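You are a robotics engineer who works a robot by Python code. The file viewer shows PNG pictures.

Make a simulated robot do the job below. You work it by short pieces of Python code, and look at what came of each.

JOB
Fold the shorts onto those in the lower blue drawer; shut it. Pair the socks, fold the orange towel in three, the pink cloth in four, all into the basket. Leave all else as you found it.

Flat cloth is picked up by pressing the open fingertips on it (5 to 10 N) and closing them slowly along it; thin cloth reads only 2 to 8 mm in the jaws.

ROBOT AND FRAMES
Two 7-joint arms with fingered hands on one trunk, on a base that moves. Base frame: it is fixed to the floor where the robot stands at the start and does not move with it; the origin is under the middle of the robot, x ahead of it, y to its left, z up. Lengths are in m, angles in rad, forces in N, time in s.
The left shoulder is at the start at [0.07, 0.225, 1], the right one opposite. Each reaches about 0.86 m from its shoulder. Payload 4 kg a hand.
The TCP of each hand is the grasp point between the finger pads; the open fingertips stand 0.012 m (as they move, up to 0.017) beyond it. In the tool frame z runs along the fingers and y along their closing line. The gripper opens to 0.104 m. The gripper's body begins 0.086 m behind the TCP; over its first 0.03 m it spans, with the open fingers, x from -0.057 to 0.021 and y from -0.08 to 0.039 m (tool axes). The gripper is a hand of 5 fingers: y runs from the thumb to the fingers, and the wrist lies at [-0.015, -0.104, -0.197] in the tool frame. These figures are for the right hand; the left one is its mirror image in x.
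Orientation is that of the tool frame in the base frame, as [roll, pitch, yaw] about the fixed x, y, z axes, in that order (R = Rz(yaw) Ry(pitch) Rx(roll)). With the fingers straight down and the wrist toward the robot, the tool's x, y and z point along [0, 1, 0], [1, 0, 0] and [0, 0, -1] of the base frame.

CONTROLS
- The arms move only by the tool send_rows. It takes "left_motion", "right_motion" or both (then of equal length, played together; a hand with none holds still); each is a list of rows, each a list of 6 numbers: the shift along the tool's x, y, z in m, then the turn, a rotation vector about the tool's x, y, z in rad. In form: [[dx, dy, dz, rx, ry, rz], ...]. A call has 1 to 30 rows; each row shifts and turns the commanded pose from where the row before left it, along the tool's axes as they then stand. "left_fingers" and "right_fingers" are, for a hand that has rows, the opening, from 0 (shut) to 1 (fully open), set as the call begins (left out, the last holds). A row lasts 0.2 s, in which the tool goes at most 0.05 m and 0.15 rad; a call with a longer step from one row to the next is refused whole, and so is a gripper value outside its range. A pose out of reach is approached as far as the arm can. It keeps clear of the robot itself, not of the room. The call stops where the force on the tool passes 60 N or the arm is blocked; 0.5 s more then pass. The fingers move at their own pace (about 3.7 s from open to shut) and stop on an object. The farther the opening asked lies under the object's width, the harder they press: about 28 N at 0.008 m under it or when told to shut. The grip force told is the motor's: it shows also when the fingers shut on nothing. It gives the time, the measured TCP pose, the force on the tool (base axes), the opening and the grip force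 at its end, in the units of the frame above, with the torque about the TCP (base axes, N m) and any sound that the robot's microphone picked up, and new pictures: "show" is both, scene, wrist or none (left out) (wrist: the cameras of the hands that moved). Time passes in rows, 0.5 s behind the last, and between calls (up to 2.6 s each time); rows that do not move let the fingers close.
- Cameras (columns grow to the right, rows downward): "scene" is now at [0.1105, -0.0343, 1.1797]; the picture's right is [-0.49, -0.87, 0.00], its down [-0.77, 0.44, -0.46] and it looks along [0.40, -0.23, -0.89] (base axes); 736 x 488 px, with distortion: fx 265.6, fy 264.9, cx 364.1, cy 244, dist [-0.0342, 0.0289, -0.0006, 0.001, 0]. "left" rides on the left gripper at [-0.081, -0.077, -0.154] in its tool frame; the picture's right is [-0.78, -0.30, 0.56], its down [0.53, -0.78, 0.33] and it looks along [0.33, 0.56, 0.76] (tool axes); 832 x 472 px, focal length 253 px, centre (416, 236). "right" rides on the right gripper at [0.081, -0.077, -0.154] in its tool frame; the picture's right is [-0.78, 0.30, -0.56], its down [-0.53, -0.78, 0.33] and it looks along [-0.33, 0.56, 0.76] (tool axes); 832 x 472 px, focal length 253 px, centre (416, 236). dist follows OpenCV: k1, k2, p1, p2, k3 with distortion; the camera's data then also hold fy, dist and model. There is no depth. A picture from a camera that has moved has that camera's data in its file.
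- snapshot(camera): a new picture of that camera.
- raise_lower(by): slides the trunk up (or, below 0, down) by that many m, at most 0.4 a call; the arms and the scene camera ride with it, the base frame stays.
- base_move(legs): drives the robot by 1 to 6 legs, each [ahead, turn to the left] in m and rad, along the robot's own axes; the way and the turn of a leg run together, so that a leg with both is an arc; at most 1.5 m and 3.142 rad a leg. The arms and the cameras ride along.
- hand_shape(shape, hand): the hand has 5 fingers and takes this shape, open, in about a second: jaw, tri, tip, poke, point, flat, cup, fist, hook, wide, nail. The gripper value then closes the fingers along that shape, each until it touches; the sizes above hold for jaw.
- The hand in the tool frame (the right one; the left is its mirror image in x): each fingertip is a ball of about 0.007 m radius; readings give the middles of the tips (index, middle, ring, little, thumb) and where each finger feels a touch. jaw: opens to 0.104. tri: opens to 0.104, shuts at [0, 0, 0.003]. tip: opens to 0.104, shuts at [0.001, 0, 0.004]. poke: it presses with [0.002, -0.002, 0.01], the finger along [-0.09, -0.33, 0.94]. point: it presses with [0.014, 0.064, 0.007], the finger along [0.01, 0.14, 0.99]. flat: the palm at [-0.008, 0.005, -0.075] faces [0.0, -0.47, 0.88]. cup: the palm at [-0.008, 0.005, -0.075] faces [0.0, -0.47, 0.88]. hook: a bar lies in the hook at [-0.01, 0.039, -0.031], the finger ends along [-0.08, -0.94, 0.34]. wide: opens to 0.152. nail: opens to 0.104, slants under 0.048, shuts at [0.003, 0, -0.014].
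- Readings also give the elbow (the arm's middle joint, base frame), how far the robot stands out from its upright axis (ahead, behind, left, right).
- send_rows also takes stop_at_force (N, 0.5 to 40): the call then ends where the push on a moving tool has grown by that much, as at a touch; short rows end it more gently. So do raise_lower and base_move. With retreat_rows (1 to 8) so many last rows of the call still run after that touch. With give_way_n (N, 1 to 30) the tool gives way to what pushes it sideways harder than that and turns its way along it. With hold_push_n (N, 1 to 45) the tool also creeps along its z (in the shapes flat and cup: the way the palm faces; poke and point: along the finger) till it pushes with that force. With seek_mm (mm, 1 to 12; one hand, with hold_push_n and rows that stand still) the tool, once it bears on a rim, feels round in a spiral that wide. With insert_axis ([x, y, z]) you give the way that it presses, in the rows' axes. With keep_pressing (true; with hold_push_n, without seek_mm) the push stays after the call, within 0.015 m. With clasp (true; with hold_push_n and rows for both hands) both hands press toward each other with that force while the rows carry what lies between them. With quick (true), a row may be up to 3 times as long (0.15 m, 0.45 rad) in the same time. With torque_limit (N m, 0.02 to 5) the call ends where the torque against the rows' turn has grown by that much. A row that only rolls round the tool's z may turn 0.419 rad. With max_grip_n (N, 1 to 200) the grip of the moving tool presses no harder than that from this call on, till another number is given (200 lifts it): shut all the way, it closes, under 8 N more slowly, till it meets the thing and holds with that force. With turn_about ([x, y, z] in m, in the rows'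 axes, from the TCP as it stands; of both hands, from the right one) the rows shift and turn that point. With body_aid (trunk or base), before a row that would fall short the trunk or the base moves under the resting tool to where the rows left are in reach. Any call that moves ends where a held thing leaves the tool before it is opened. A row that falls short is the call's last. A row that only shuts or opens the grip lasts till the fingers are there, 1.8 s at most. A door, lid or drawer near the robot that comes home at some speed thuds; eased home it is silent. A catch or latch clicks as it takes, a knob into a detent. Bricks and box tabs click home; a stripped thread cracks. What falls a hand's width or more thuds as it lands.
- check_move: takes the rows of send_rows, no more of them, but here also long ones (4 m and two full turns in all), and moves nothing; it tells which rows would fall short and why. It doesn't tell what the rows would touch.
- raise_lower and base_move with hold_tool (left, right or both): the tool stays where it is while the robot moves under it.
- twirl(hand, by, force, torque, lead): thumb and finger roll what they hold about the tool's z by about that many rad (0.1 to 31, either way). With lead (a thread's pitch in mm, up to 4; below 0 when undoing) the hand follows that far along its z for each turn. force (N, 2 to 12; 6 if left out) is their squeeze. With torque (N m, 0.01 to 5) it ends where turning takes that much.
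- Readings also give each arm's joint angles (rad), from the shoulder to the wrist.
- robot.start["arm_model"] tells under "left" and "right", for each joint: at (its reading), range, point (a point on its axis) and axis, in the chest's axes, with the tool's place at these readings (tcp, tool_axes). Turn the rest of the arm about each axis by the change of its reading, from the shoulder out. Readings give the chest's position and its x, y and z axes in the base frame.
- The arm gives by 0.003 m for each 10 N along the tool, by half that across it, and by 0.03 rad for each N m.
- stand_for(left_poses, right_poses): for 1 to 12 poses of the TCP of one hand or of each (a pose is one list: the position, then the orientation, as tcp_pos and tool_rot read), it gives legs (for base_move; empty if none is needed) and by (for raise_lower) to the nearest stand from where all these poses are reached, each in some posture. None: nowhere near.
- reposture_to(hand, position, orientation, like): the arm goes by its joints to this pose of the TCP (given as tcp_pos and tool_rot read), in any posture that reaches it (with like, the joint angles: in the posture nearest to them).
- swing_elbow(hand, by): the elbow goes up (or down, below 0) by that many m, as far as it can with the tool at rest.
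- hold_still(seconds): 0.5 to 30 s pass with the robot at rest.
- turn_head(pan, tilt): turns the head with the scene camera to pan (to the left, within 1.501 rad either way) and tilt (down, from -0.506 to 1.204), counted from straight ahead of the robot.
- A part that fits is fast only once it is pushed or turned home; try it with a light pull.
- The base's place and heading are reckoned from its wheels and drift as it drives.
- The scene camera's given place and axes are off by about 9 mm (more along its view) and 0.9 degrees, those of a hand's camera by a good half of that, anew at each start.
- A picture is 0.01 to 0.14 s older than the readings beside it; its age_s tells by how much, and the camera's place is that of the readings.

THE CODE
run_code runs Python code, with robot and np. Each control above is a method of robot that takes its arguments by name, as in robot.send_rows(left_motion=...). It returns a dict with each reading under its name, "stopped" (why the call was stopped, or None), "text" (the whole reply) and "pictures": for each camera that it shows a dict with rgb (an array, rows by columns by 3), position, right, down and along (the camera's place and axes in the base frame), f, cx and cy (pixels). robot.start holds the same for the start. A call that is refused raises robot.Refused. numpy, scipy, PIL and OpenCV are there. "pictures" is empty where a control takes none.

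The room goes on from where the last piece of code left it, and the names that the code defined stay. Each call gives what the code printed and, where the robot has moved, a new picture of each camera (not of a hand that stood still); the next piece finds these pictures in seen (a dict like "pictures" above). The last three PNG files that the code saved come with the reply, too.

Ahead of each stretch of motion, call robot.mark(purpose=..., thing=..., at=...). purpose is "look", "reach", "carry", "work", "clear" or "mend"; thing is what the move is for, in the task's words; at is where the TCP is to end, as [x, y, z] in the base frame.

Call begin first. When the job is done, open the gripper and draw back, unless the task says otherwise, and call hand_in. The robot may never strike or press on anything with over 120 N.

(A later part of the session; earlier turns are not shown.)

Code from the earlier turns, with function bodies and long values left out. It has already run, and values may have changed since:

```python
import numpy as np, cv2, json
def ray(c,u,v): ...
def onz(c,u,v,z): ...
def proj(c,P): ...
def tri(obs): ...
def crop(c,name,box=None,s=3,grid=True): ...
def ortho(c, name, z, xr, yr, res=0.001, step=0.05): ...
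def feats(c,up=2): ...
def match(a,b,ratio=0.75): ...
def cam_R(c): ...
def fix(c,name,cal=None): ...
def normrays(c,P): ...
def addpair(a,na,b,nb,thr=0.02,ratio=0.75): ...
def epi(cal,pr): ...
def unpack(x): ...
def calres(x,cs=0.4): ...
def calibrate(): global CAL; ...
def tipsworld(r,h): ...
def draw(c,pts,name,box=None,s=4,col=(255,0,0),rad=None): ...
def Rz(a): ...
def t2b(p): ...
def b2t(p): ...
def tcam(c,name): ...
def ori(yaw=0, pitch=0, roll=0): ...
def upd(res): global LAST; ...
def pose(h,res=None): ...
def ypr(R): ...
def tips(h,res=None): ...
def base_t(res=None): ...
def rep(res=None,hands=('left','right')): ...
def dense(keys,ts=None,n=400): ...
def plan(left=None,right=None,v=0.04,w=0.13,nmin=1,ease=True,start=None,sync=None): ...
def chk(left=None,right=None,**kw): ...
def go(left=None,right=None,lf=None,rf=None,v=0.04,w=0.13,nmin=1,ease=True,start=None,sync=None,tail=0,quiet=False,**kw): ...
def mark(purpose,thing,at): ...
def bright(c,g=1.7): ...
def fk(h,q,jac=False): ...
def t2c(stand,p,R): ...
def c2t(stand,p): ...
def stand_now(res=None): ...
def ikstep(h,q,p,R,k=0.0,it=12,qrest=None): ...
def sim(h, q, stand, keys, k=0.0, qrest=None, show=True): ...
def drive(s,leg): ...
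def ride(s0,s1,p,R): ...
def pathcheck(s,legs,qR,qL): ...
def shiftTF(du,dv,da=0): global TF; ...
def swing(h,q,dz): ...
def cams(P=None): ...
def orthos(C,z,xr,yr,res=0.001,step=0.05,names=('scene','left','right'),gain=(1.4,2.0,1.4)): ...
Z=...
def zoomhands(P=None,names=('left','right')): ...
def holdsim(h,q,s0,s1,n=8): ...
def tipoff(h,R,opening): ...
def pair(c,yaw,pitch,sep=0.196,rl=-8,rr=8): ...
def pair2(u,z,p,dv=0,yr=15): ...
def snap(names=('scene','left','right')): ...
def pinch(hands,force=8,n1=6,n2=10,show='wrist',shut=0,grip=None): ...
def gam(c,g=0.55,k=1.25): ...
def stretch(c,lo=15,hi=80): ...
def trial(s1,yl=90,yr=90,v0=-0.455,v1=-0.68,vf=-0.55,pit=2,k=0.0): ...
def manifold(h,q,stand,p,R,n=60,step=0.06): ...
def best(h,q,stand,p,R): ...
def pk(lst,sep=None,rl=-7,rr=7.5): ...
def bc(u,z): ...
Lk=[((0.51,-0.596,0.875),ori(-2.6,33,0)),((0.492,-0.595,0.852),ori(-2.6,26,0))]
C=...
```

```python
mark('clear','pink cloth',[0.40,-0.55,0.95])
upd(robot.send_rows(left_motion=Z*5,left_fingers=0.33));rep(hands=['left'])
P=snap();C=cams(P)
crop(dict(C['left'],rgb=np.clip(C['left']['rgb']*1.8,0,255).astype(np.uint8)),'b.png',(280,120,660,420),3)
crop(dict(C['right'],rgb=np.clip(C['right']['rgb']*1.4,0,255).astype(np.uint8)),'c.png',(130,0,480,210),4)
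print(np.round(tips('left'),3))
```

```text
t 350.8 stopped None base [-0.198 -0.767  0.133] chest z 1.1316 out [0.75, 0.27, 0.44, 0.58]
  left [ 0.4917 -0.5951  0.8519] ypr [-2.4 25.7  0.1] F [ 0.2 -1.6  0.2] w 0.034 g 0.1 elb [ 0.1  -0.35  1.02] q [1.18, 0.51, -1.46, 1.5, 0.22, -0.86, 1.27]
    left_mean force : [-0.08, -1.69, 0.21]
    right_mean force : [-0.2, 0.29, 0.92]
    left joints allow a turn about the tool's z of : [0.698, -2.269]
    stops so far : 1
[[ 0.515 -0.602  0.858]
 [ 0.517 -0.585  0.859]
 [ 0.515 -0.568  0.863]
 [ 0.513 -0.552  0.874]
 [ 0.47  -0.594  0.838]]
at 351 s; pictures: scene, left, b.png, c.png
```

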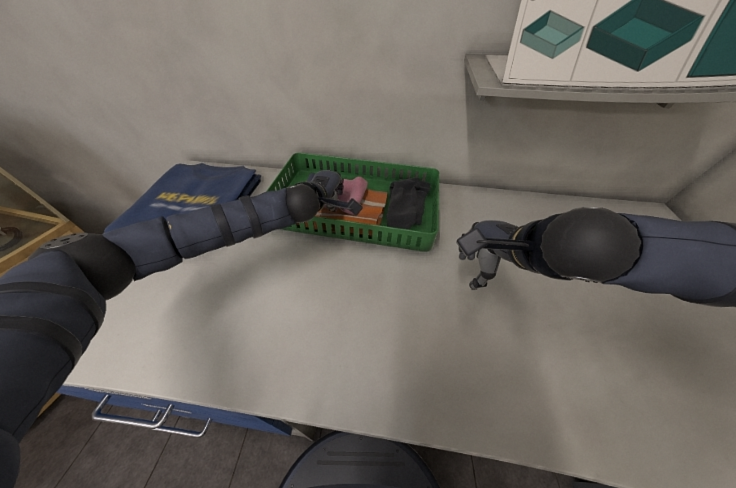

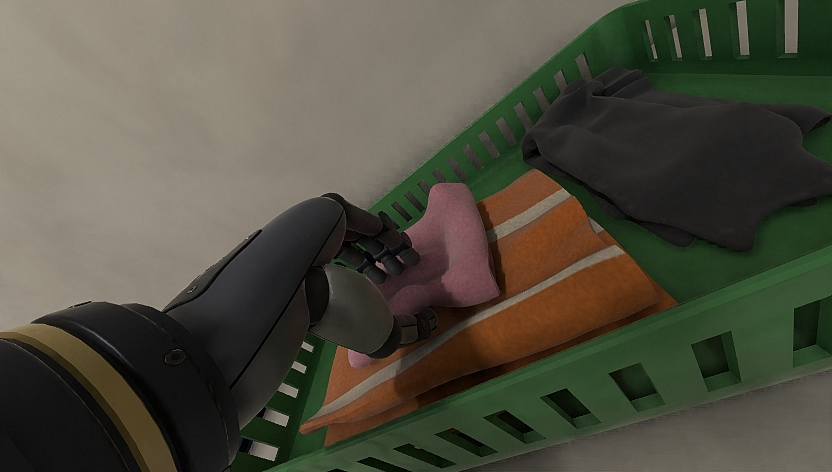

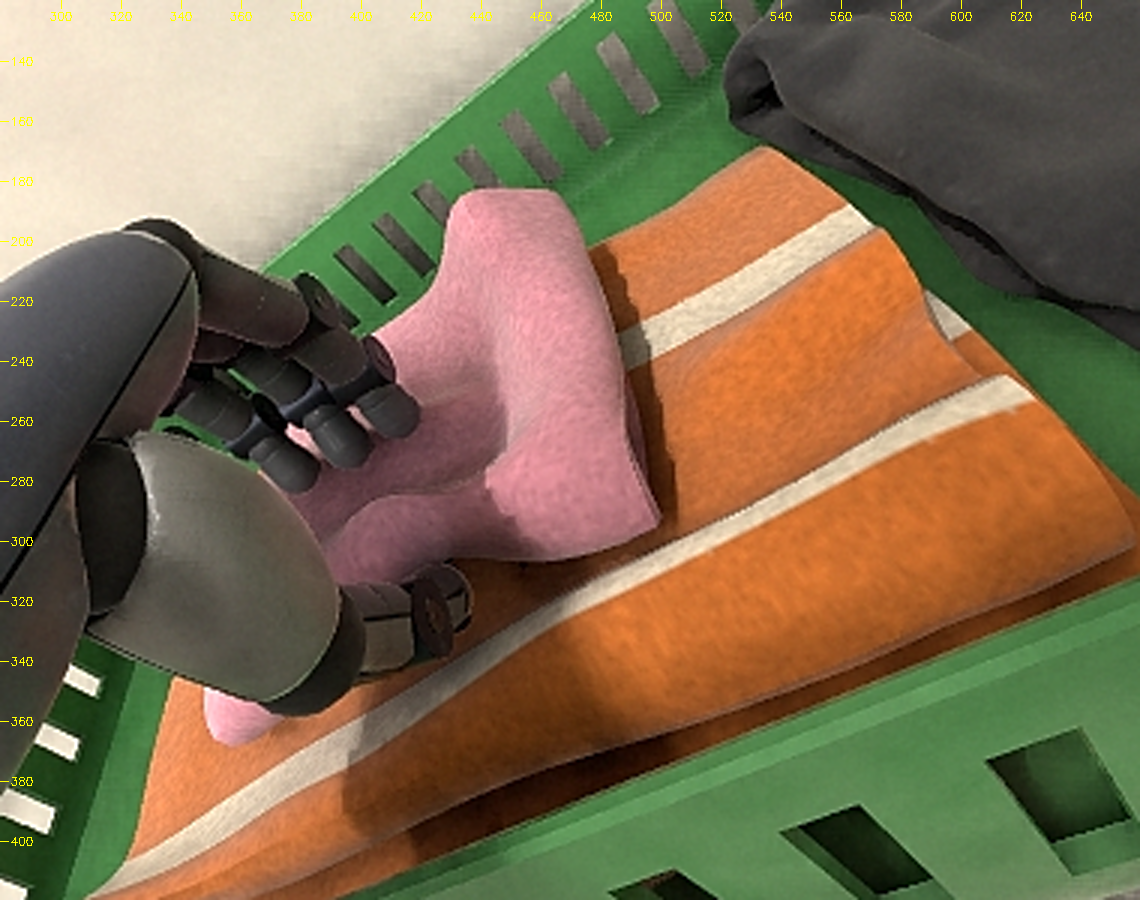

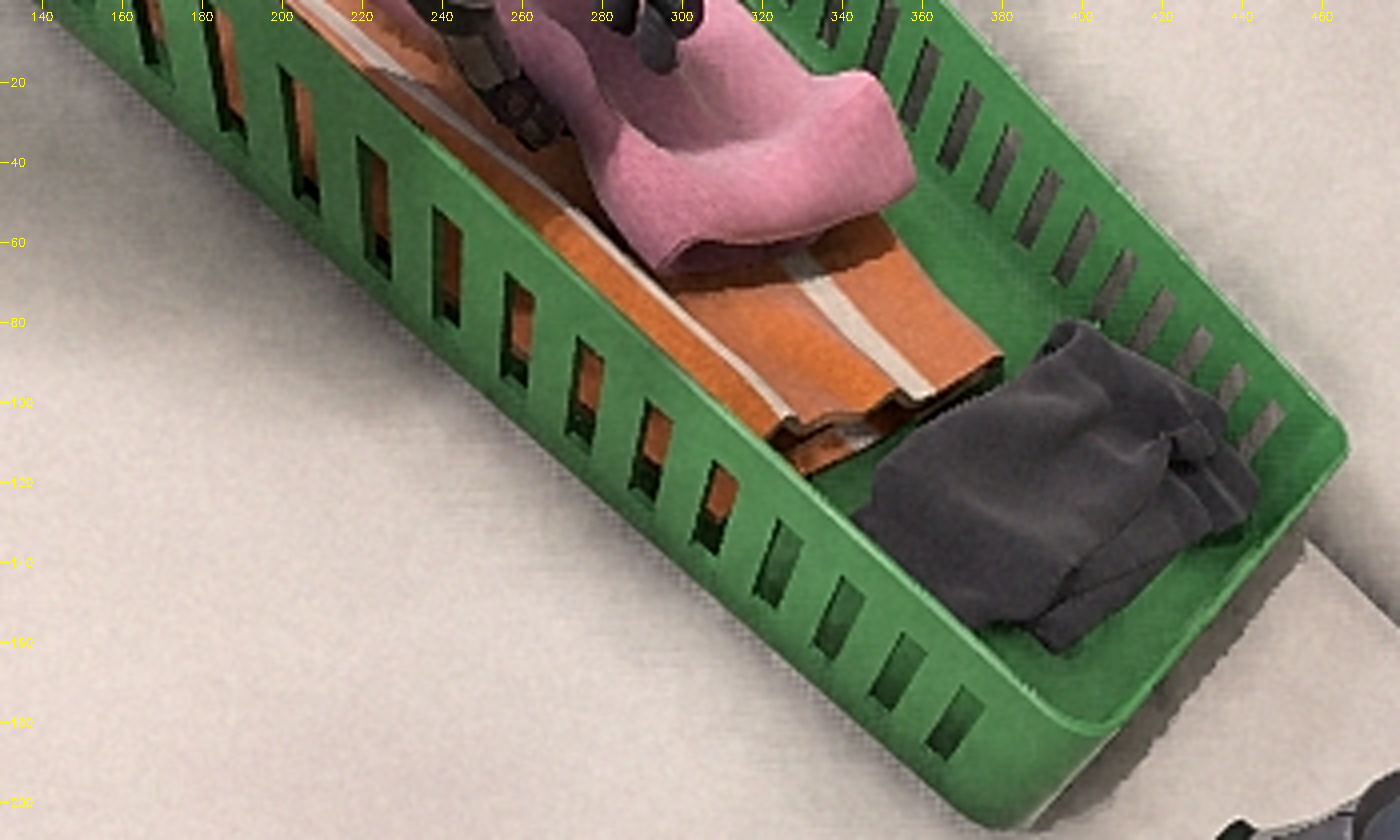

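```python
Lk=[((0.474,-0.595,0.862),ori(-2.6,22,0)),((0.46,-0.59,0.89),ori(-3,16,0)),((0.445,-0.53,0.945),ori(-6,10,0)),((0.43,-0.46,0.965),ori(-10,6,0))]
if chk(left=Lk,v=0.02):
    mark('clear','pink cloth',[0.43,-0.46,0.965])
    go(left=Lk,v=0.02)
    P=snap();C=cams(P)
    crop(dict(C['scene'],rgb=np.clip(C['scene']['rgb']*1.4,0,255).astype(np.uint8)),'a.png',(280,150,400,235),10)
    crop(dict(C['left'],rgb=np.clip(C['left']['rgb']*1.8,0,255).astype(np.uint8)),'b.png',(420,80,720,320),4)
    crop(dict(C['right'],rgb=np.clip(C['right']['rgb']*1.4,0,255).astype(np.uint8)),'c.png',(180,0,400,130),6)
```

```text
12 rows; every row is in reach
t 353.7 stopped None base [-0.198 -0.767  0.133] chest z 1.1342 out [0.72, 0.27, 0.53, 0.58]
  left [ 0.4302 -0.4595  0.9653] ypr [-10.1   6.3  -0.2] F [ 1.8 -1.6 -0.5] w 0.034 g 0.1 elb [ 0.04 -0.27  1.12] q [1.5, 0.85, -1.42, 1.57, 1.19, -0.98, 0.49]
    left joints allow a turn about the tool's z of : [1.745, -2.618]
    stops so far : 1
at 354 s; pictures: scene, left, a.png, b.png, c.png
```

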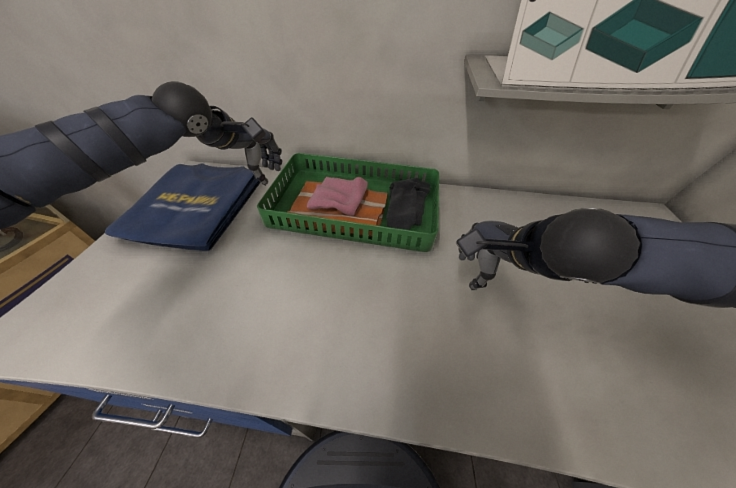

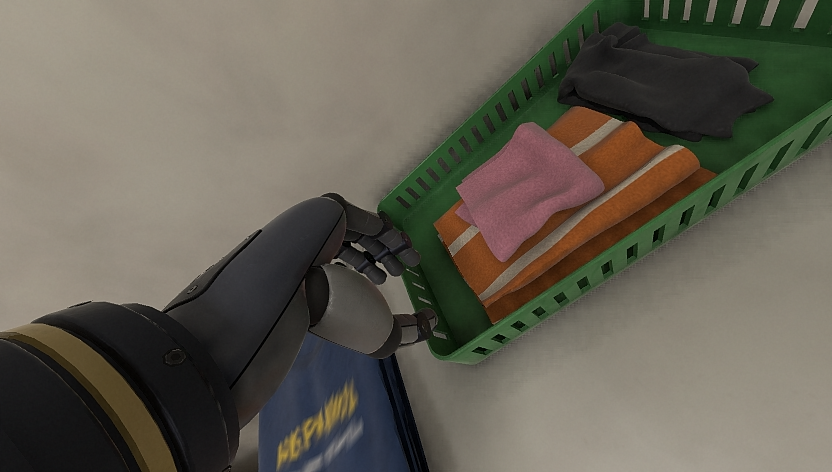

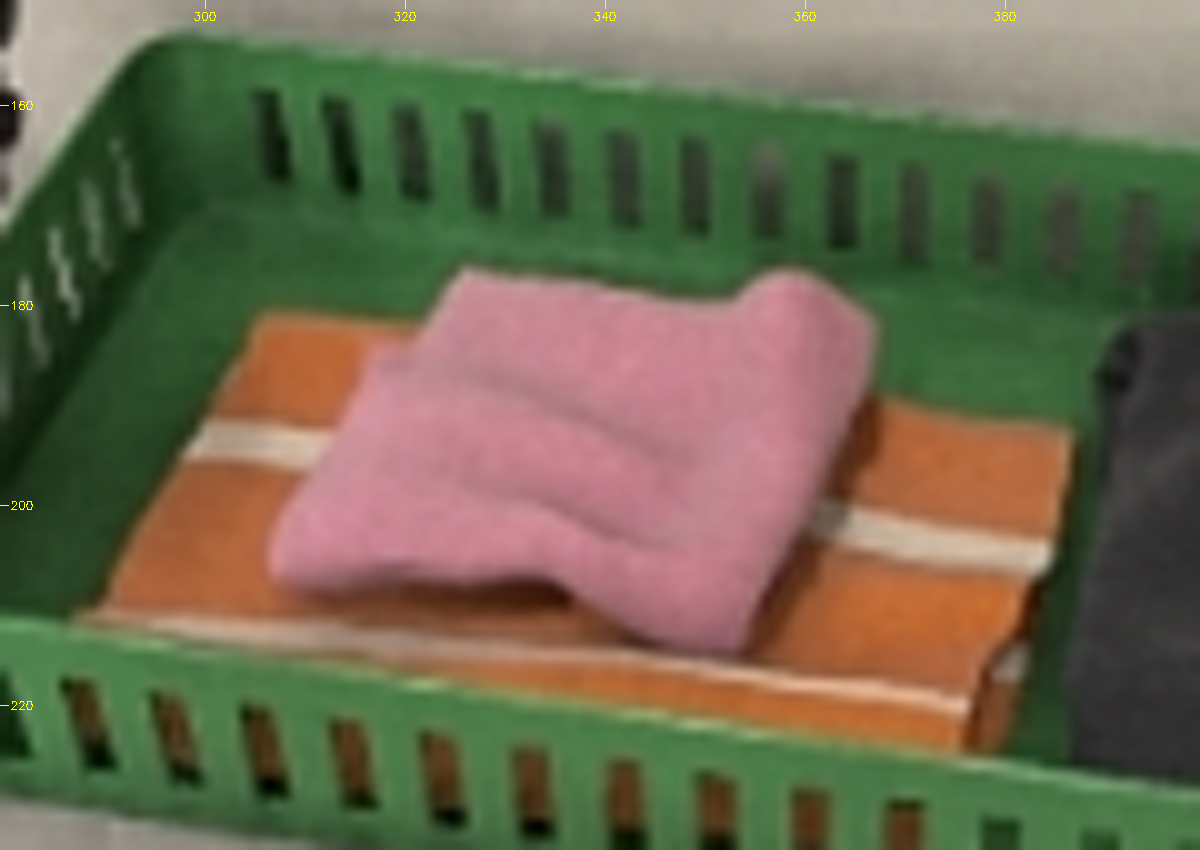

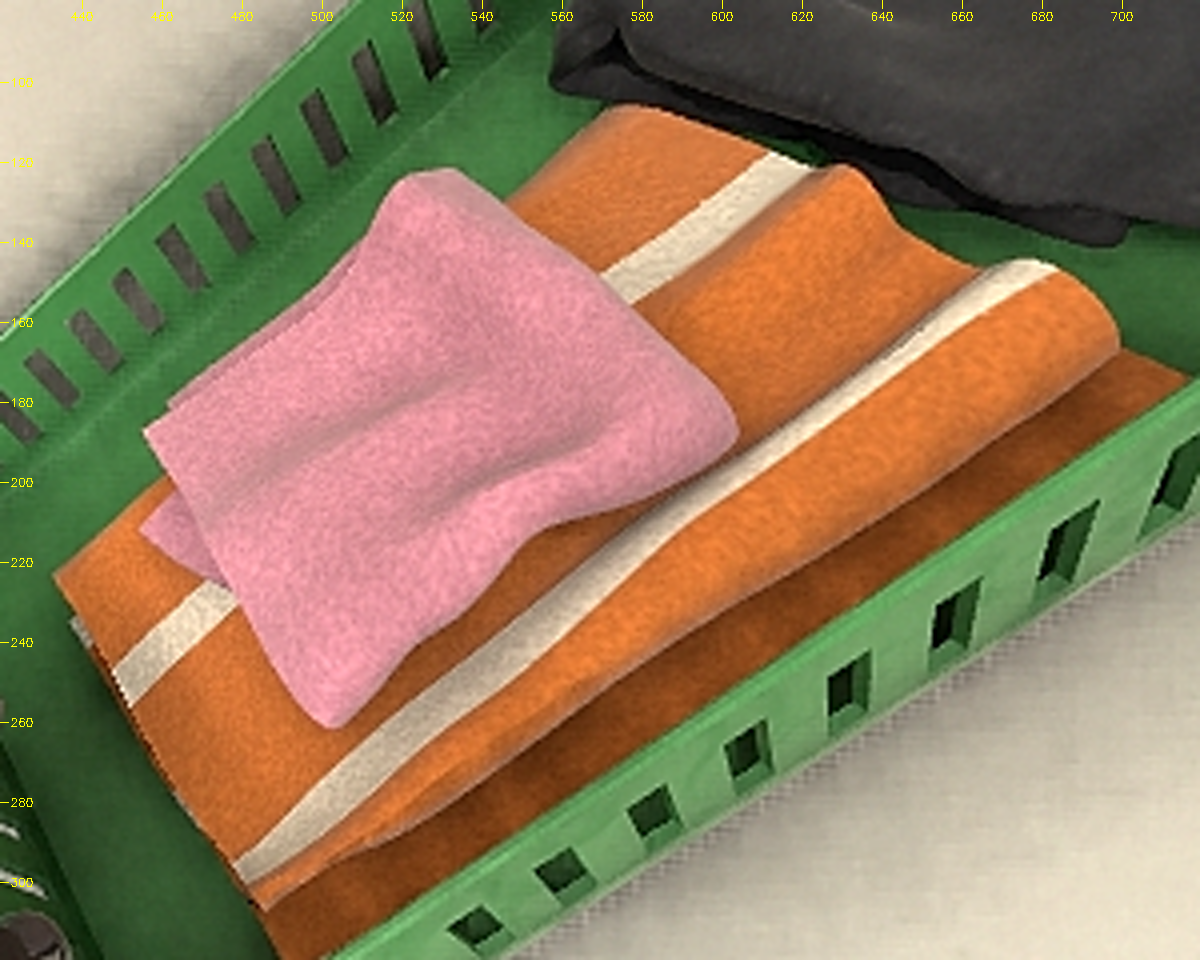

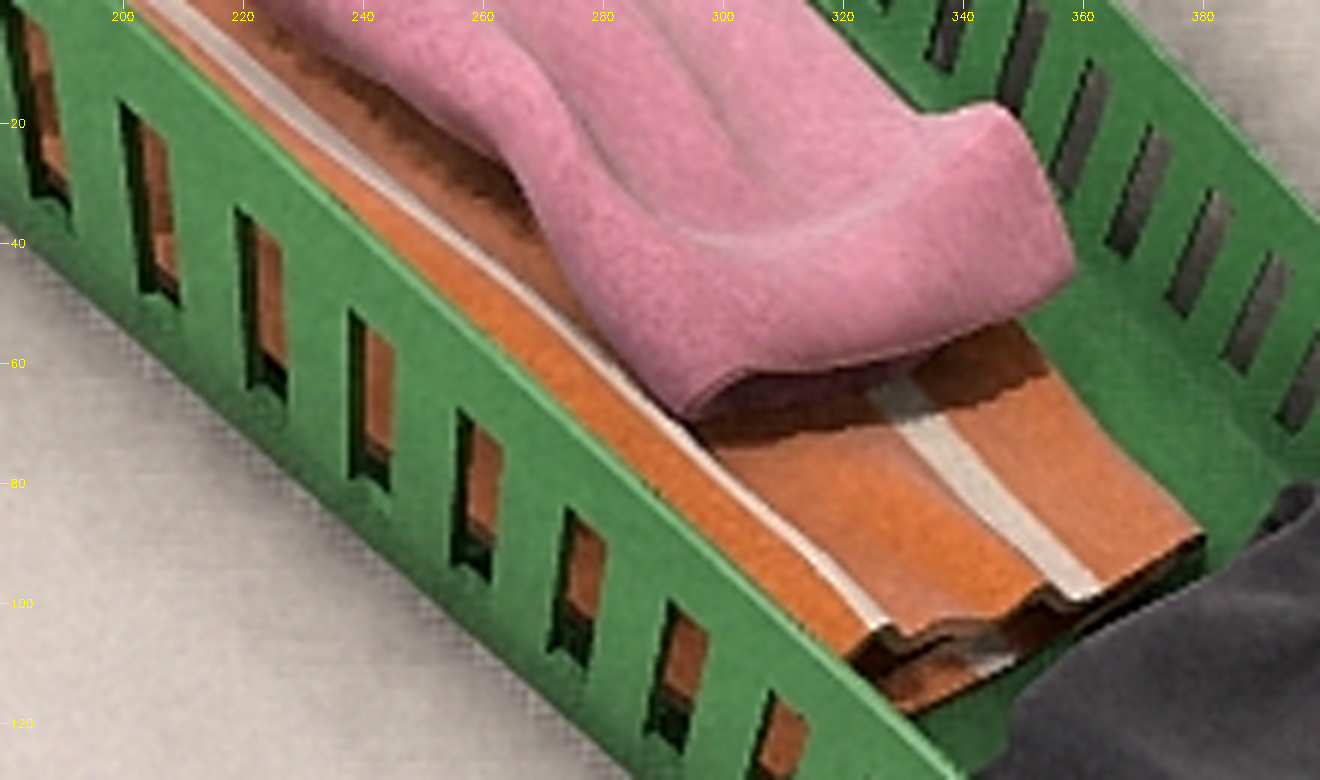

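```python
for n,a,b in[('top corner',(326,176.3),(455.5,187)),('bottom corner',(316.5,183.8),(454.5,211.5)),('near-left',(307,207),(502,261)),('near-right',(353,214.5),(604,187)),('far-right top',(359,176.5),(522,122.5)),('near mid',(333,203),(552,205))]:
    print(n,tri([(C['scene'],*a),(C['left'],*b)]))
print(tri([(C['scene'],367,183),(C['right'],358.5,44)]),tri([(C['scene'],359,176.5),(C['right'],345,16.5)]),tri([(C['scene'],353,214.5),(C['right'],293.5,69)]))
ortho(dict(C['left'],rgb=np.clip(C['left']['rgb']*1.8,0,255).astype(np.uint8)),'a.png',0.835,(0.40,0.68),(-0.76,-0.42),res=0.00035)
```

```text
top corner (array([ 0.60879287, -0.53729418,  0.84458167]), [0.0011221247048065863, 0.0011221247048066388])
bottom corner (array([ 0.58699234, -0.51169632,  0.8295312 ]), [0.0012569902614294826, 0.001256990261429306])
near-left (array([ 0.473231  , -0.51637466,  0.83367066]), [0.0011336385531098502, 0.0011336385531098509])
near-right (array([ 0.46609894, -0.64646431,  0.83158471]), [0.0016192145515338237, 0.0016192145515337448])
far-right top (array([ 0.57357933, -0.64522922,  0.88002127]), [0.0015652941248758695, 0.0015652941248758946])
near mid (array([ 0.47135358, -0.59273709,  0.86069259]), [0.0020803010331994637, 0.002080301033199358])
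(array([ 0.59184984, -0.66608704,  0.84647301]), [0.0009868680112570386, 0.0009868680112570338]) (array([ 0.57338113, -0.64372091,  0.87615647]), [0.0019491869742763255, 0.0019491869742765187]) (array([ 0.47520908, -0.64329557,  0.81969474]), [0.001169950591230064, 0.0011699505912300108])
at 354 s; pictures: a.png
```

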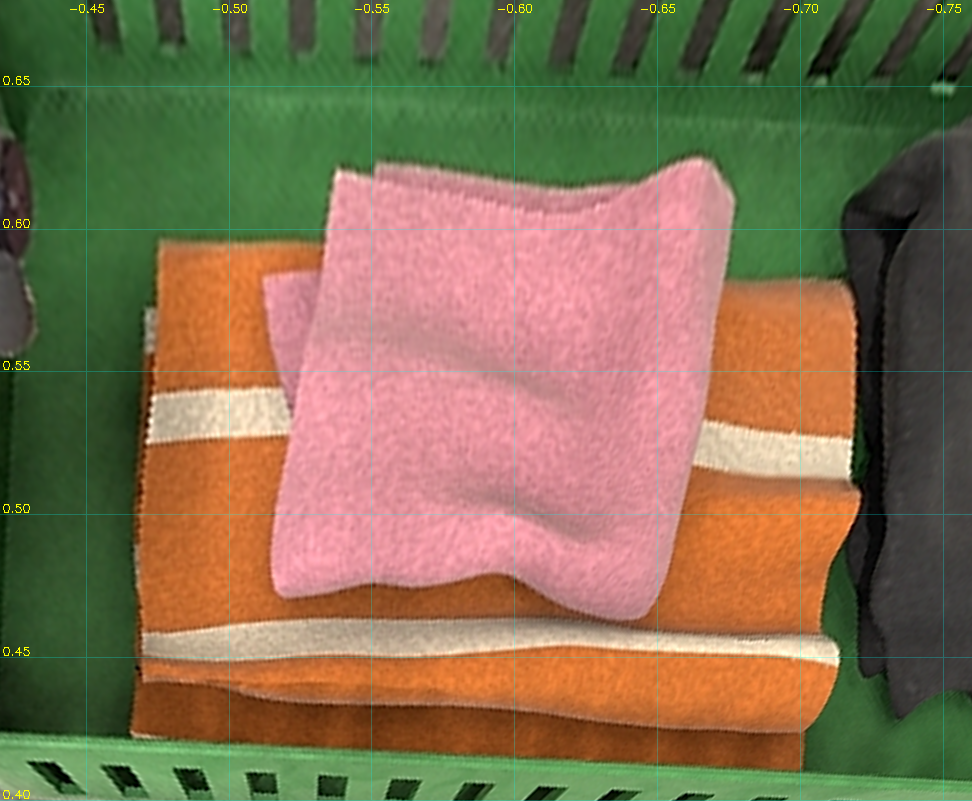

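```python
RL=ori(-5,28,0)
Lk=[((0.54,-0.62,0.955),ori(-6,20,0)),((0.593,-0.688,0.915),RL),((0.597,-0.692,0.876),RL)]
L2=[((0.595,-0.646,0.875),RL)]
if chk(left=Lk+L2,v=0.03):
    mark('reach','pink cloth',[0.597,-0.692,0.876])
    go(left=Lk,lf=0.5,v=0.03,quiet=True);print(np.round(tips('left'),3))
    mark('work','pink cloth',[0.595,-0.646,0.875])
    go(left=L2,v=0.008);print(np.round(tips('left'),3))
    P=snap();C=cams(P)
    crop(dict(C['left'],rgb=np.clip(C['left']['rgb']*1.8,0,255).astype(np.uint8)),'b.png',(280,190,660,472),3)
    crop(dict(C['right'],rgb=np.clip(C['right']['rgb']*1.4,0,255).astype(np.uint8)),'c.png',(180,0,400,130),6)
```

```text
15 rows; every row is in reach
[[ 0.627 -0.701  0.887]
 [ 0.629 -0.685  0.888]
 [ 0.63  -0.668  0.891]
 [ 0.627 -0.652  0.902]
 [ 0.568 -0.689  0.857]]
t 358.7 stopped None base [-0.198 -0.767  0.133] chest z 1.1302 out [0.85, 0.27, 0.33, 0.58]
  left [ 0.5949 -0.6465  0.875 ] ypr [-5.2 28.2  0.3] F [ 0.4 -0.  -1.3] w 0.0505 g 0.1 elb [ 0.15 -0.45  1.04] q [1.3, 0.17, -1.47, 0.92, 0.36, -0.6, 1.11]
    left joints allow a turn about the tool's z of : [0.349, -1.047]
    stops so far : 1
[[ 0.624 -0.655  0.888]
 [ 0.626 -0.639  0.888]
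 [ 0.628 -0.622  0.892]
 [ 0.624 -0.607  0.903]
 [ 0.566 -0.644  0.855]]
at 359 s; pictures: scene, left, b.png, c.png
```

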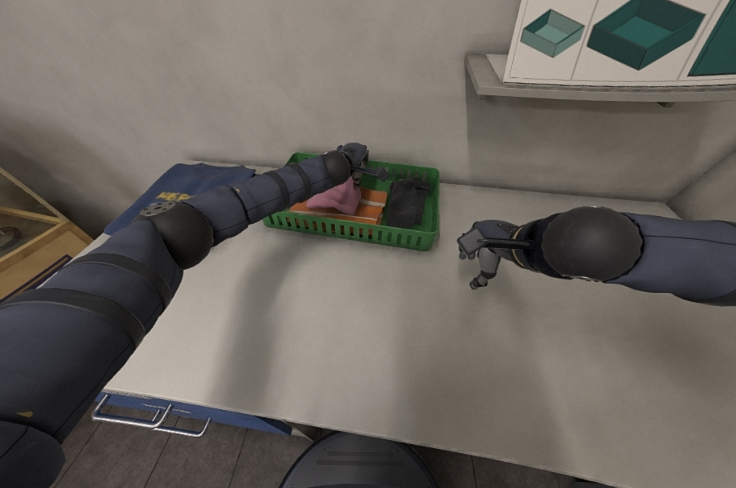

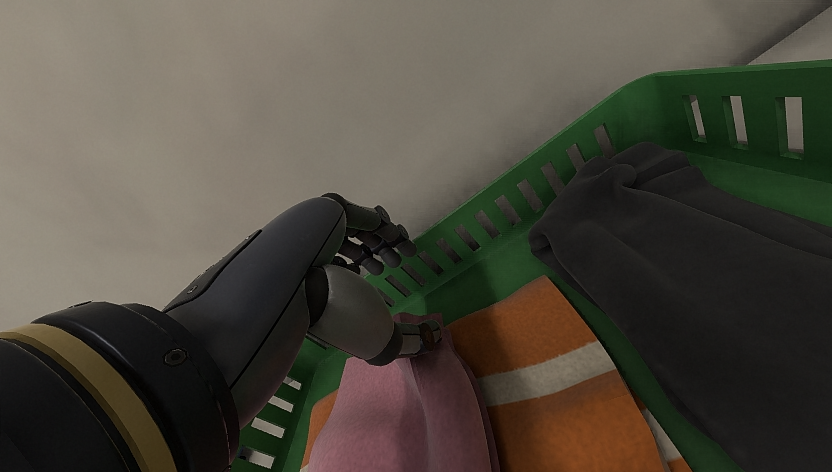

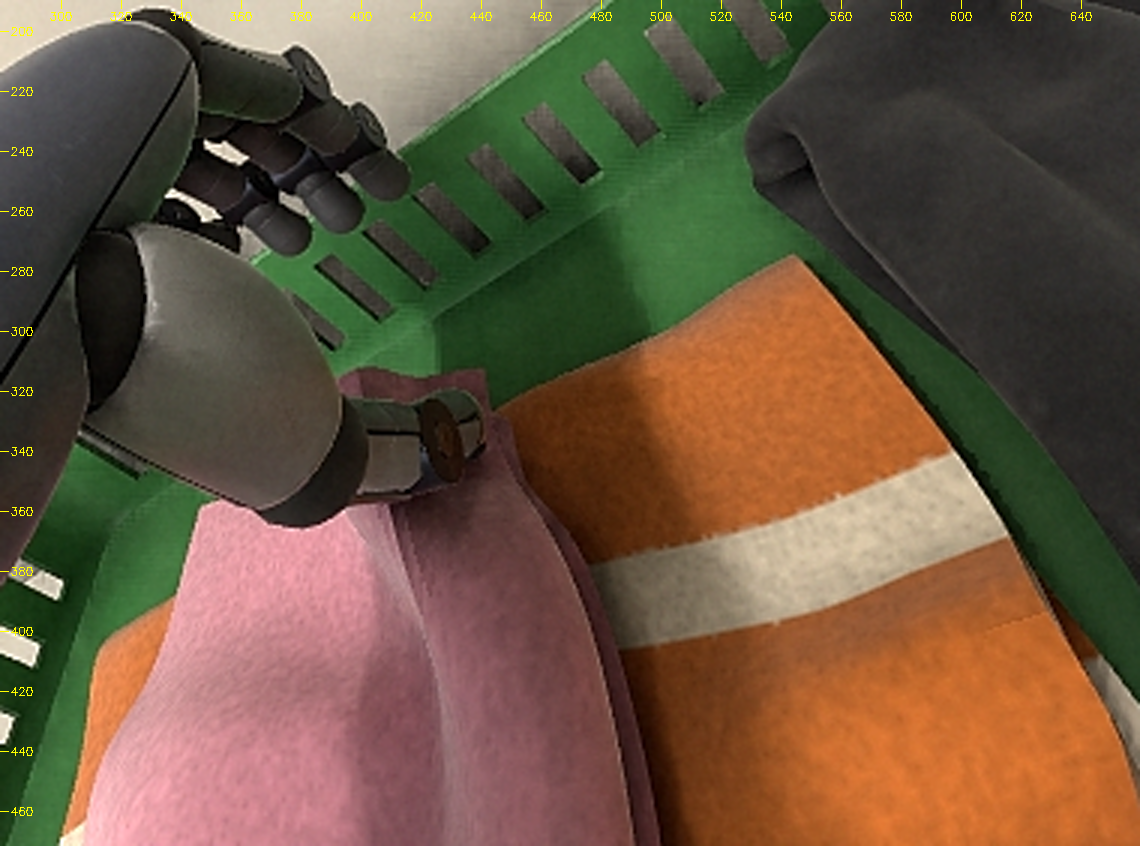

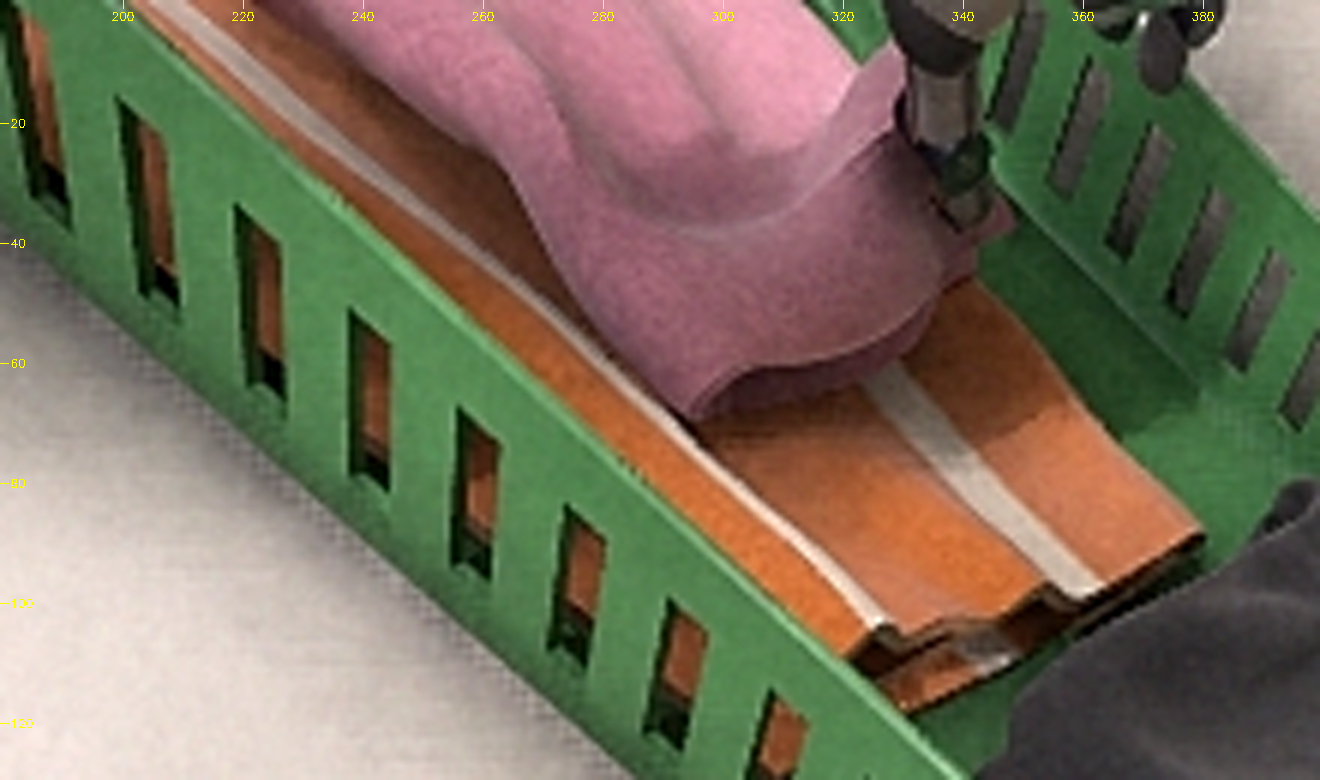

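```python
Lk=[((0.595,-0.668,0.882),RL),((0.585,-0.672,0.925),ori(-5,25,0)),((0.51,-0.58,0.965),ori(-7,16,0)),((0.42,-0.46,0.975),ori(-10,6,0))]
if chk(left=Lk,v=0.03):
    mark('clear','pink cloth',[0.42,-0.46,0.975])
    go(left=Lk,v=0.025)
    P=snap();C=cams(P)
    crop(dict(C['scene'],rgb=np.clip(C['scene']['rgb']*1.4,0,255).astype(np.uint8)),'a.png',(280,150,400,235),10)
    ortho(dict(C['left'],rgb=np.clip(C['left']['rgb']*1.8,0,255).astype(np.uint8)),'b.png',0.835,(0.40,0.68),(-0.76,-0.42),res=0.00035)
    crop(dict(C['right'],rgb=np.clip(C['right']['rgb']*1.4,0,255).astype(np.uint8)),'c.png',(180,0,400,130),6)
```

```text
13 rows; every row is in reach
t 362.6 stopped None base [-0.198 -0.767  0.133] chest z 1.1277 out [0.72, 0.27, 0.54, 0.58]
  left [ 0.4201 -0.4593  0.9742] ypr [-10.1   6.   -0.2] F [ 1.1 -0.8  0.4] w 0.0505 g 0.0 elb [ 0.03 -0.26  1.12] q [1.54, 0.87, -1.43, 1.61, 1.22, -1.01, 0.51]
    left joints allow a turn about the tool's z of : [1.745, -2.618]
    stops so far : 1
at 363 s; pictures: scene, left, a.png, b.png, c.png
```

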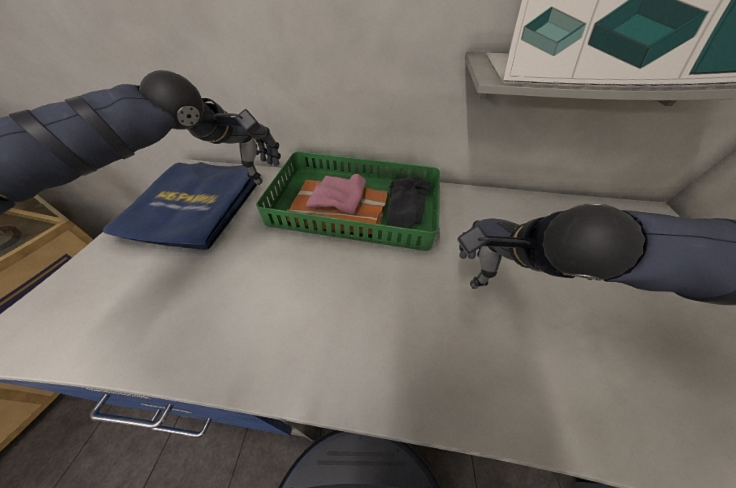

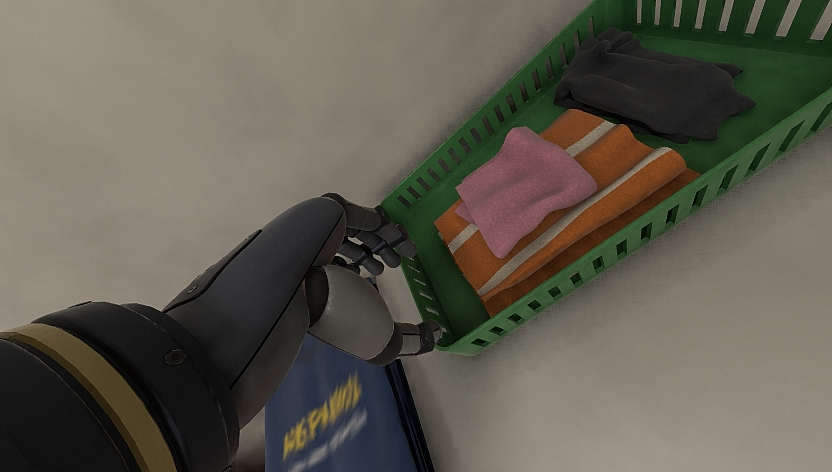

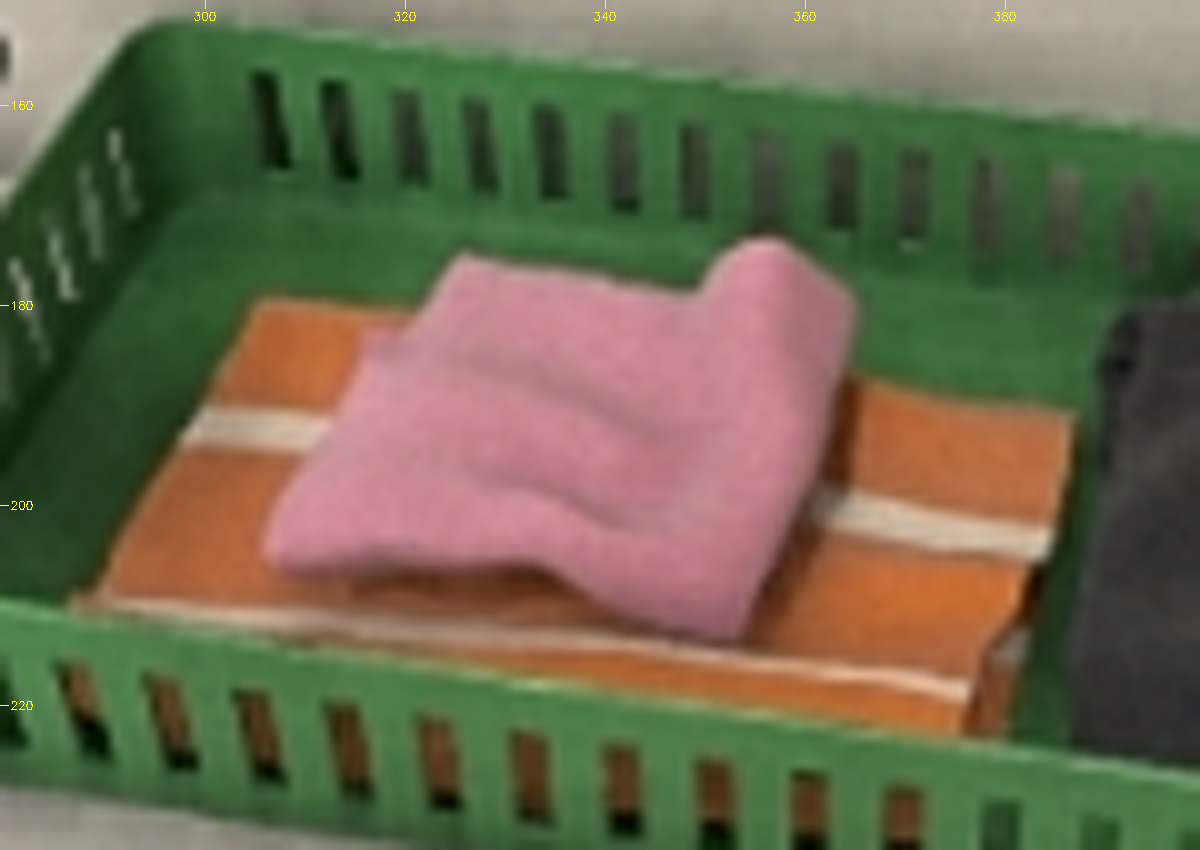

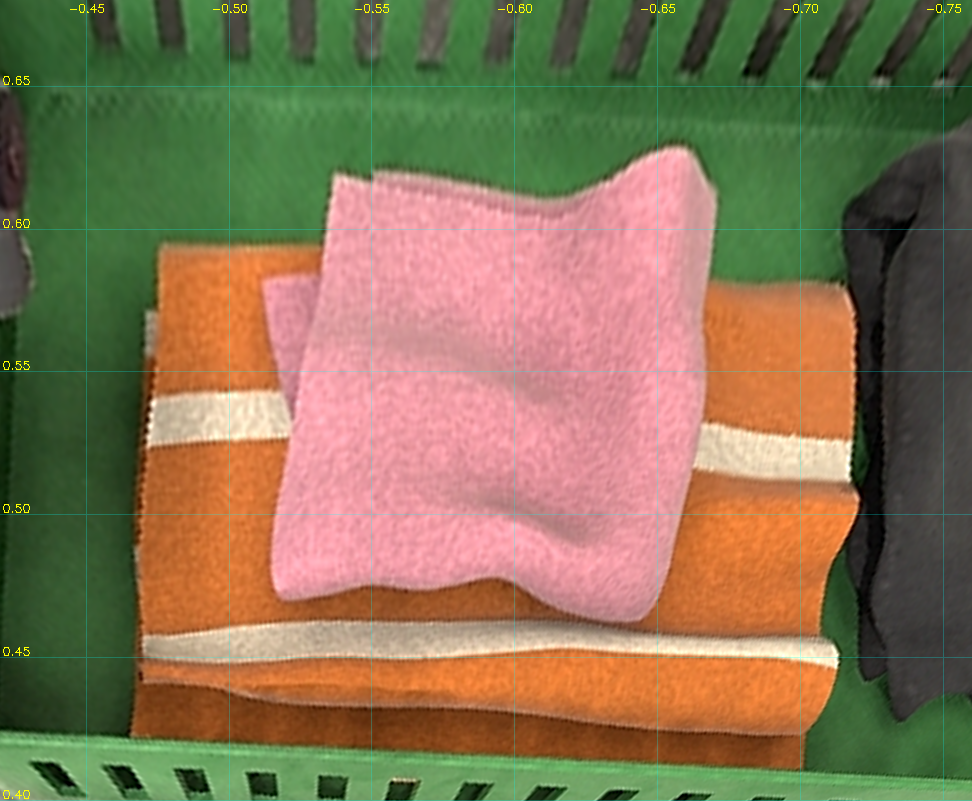

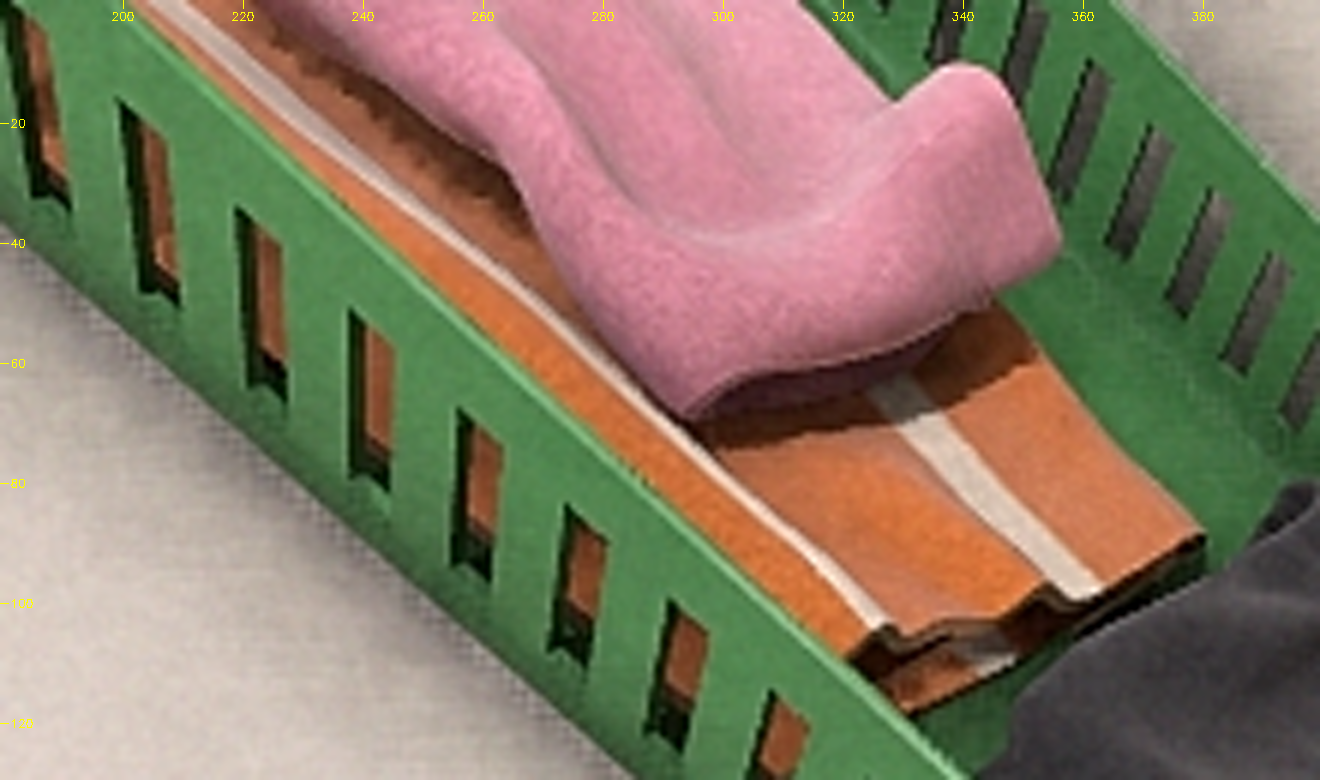

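```python
RL=ori(-8,7,0)
Lk=[((0.51,-0.575,0.95),ori(-9,7,0)),((0.546,-0.629,0.905),RL),((0.546,-0.634,0.875),RL),((0.545,-0.647,0.851),RL)]
L2=[((0.545,-0.648,0.885),RL),((0.52,-0.61,0.945),ori(-9,7,0)),((0.41,-0.46,0.98),ori(-10,6,0))]
if chk(left=Lk+L2,v=0.03):
    mark('work','pink cloth',[0.545,-0.647,0.851])
    go(left=Lk[:2],lf=0.45,v=0.035,quiet=True)
    go(left=Lk[2:],v=0.012,tail=2,stop_at_force=10);print(np.round(tips('left'),3))
    mark('clear','pink cloth',[0.41,-0.46,0.98])
    r=go(left=L2,v=0.028)
    P=snap();C=cams(P)
    crop(dict(C['scene'],rgb=np.clip(C['scene']['rgb']*1.4,0,255).astype(np.uint8)),'a.png',(280,150,400,235),10)
    ortho(dict(C['left'],rgb=np.clip(C['left']['rgb']*1.8,0,255).astype(np.uint8)),'b.png',0.835,(0.40,0.68),(-0.76,-0.42),res=0.00035)
    crop(dict(C['right'],rgb=np.clip(C['right']['rgb']*1.4,0,255).astype(np.uint8)),'c.png',(180,0,400,130),6)
```

```text
22 rows; every row is in reach
t 367.5 stopped None base [-0.198 -0.767  0.133] chest z 1.1322 out [0.82, 0.27, 0.33, 0.58]
  left [ 0.5442 -0.6473  0.8511] ypr [-7.9  6.9 -0.2] F [ 0.3 -0.   0.6] w 0.0473 g 0.2 elb [ 0.16 -0.45  1.07] q [1.37, 0.17, -1.5, 0.91, 0.95, -0.82, 0.67]
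    left_mean force : [0.11, -0.12, 0.21]
    right_mean force : [1.13, -2.17, -1.05]
    left joints allow a turn about the tool's z of : [0.698, -1.047]
    stops so far : 1
[[ 0.574 -0.657  0.851]
 [ 0.576 -0.64   0.851]
 [ 0.578 -0.623  0.854]
 [ 0.581 -0.609  0.867]
 [ 0.513 -0.643  0.844]]
t 370.8 stopped None base [-0.198 -0.767  0.133] chest z 1.1299 out [0.71, 0.27, 0.54, 0.58]
  left [ 0.4106 -0.4604  0.9795] ypr [-9.9  6.3 -0.3] F [ 0.9 -0.3  1.5] w 0.0465 g 0.1 elb [ 0.03 -0.26  1.12] q [1.52, 0.89, -1.4, 1.66, 1.2, -1.03, 0.53]
    left joints allow a turn about the tool's z of : [1.92, -2.793]
    stops so far : 1
at 371 s; pictures: scene, left, a.png, b.png, c.png
```

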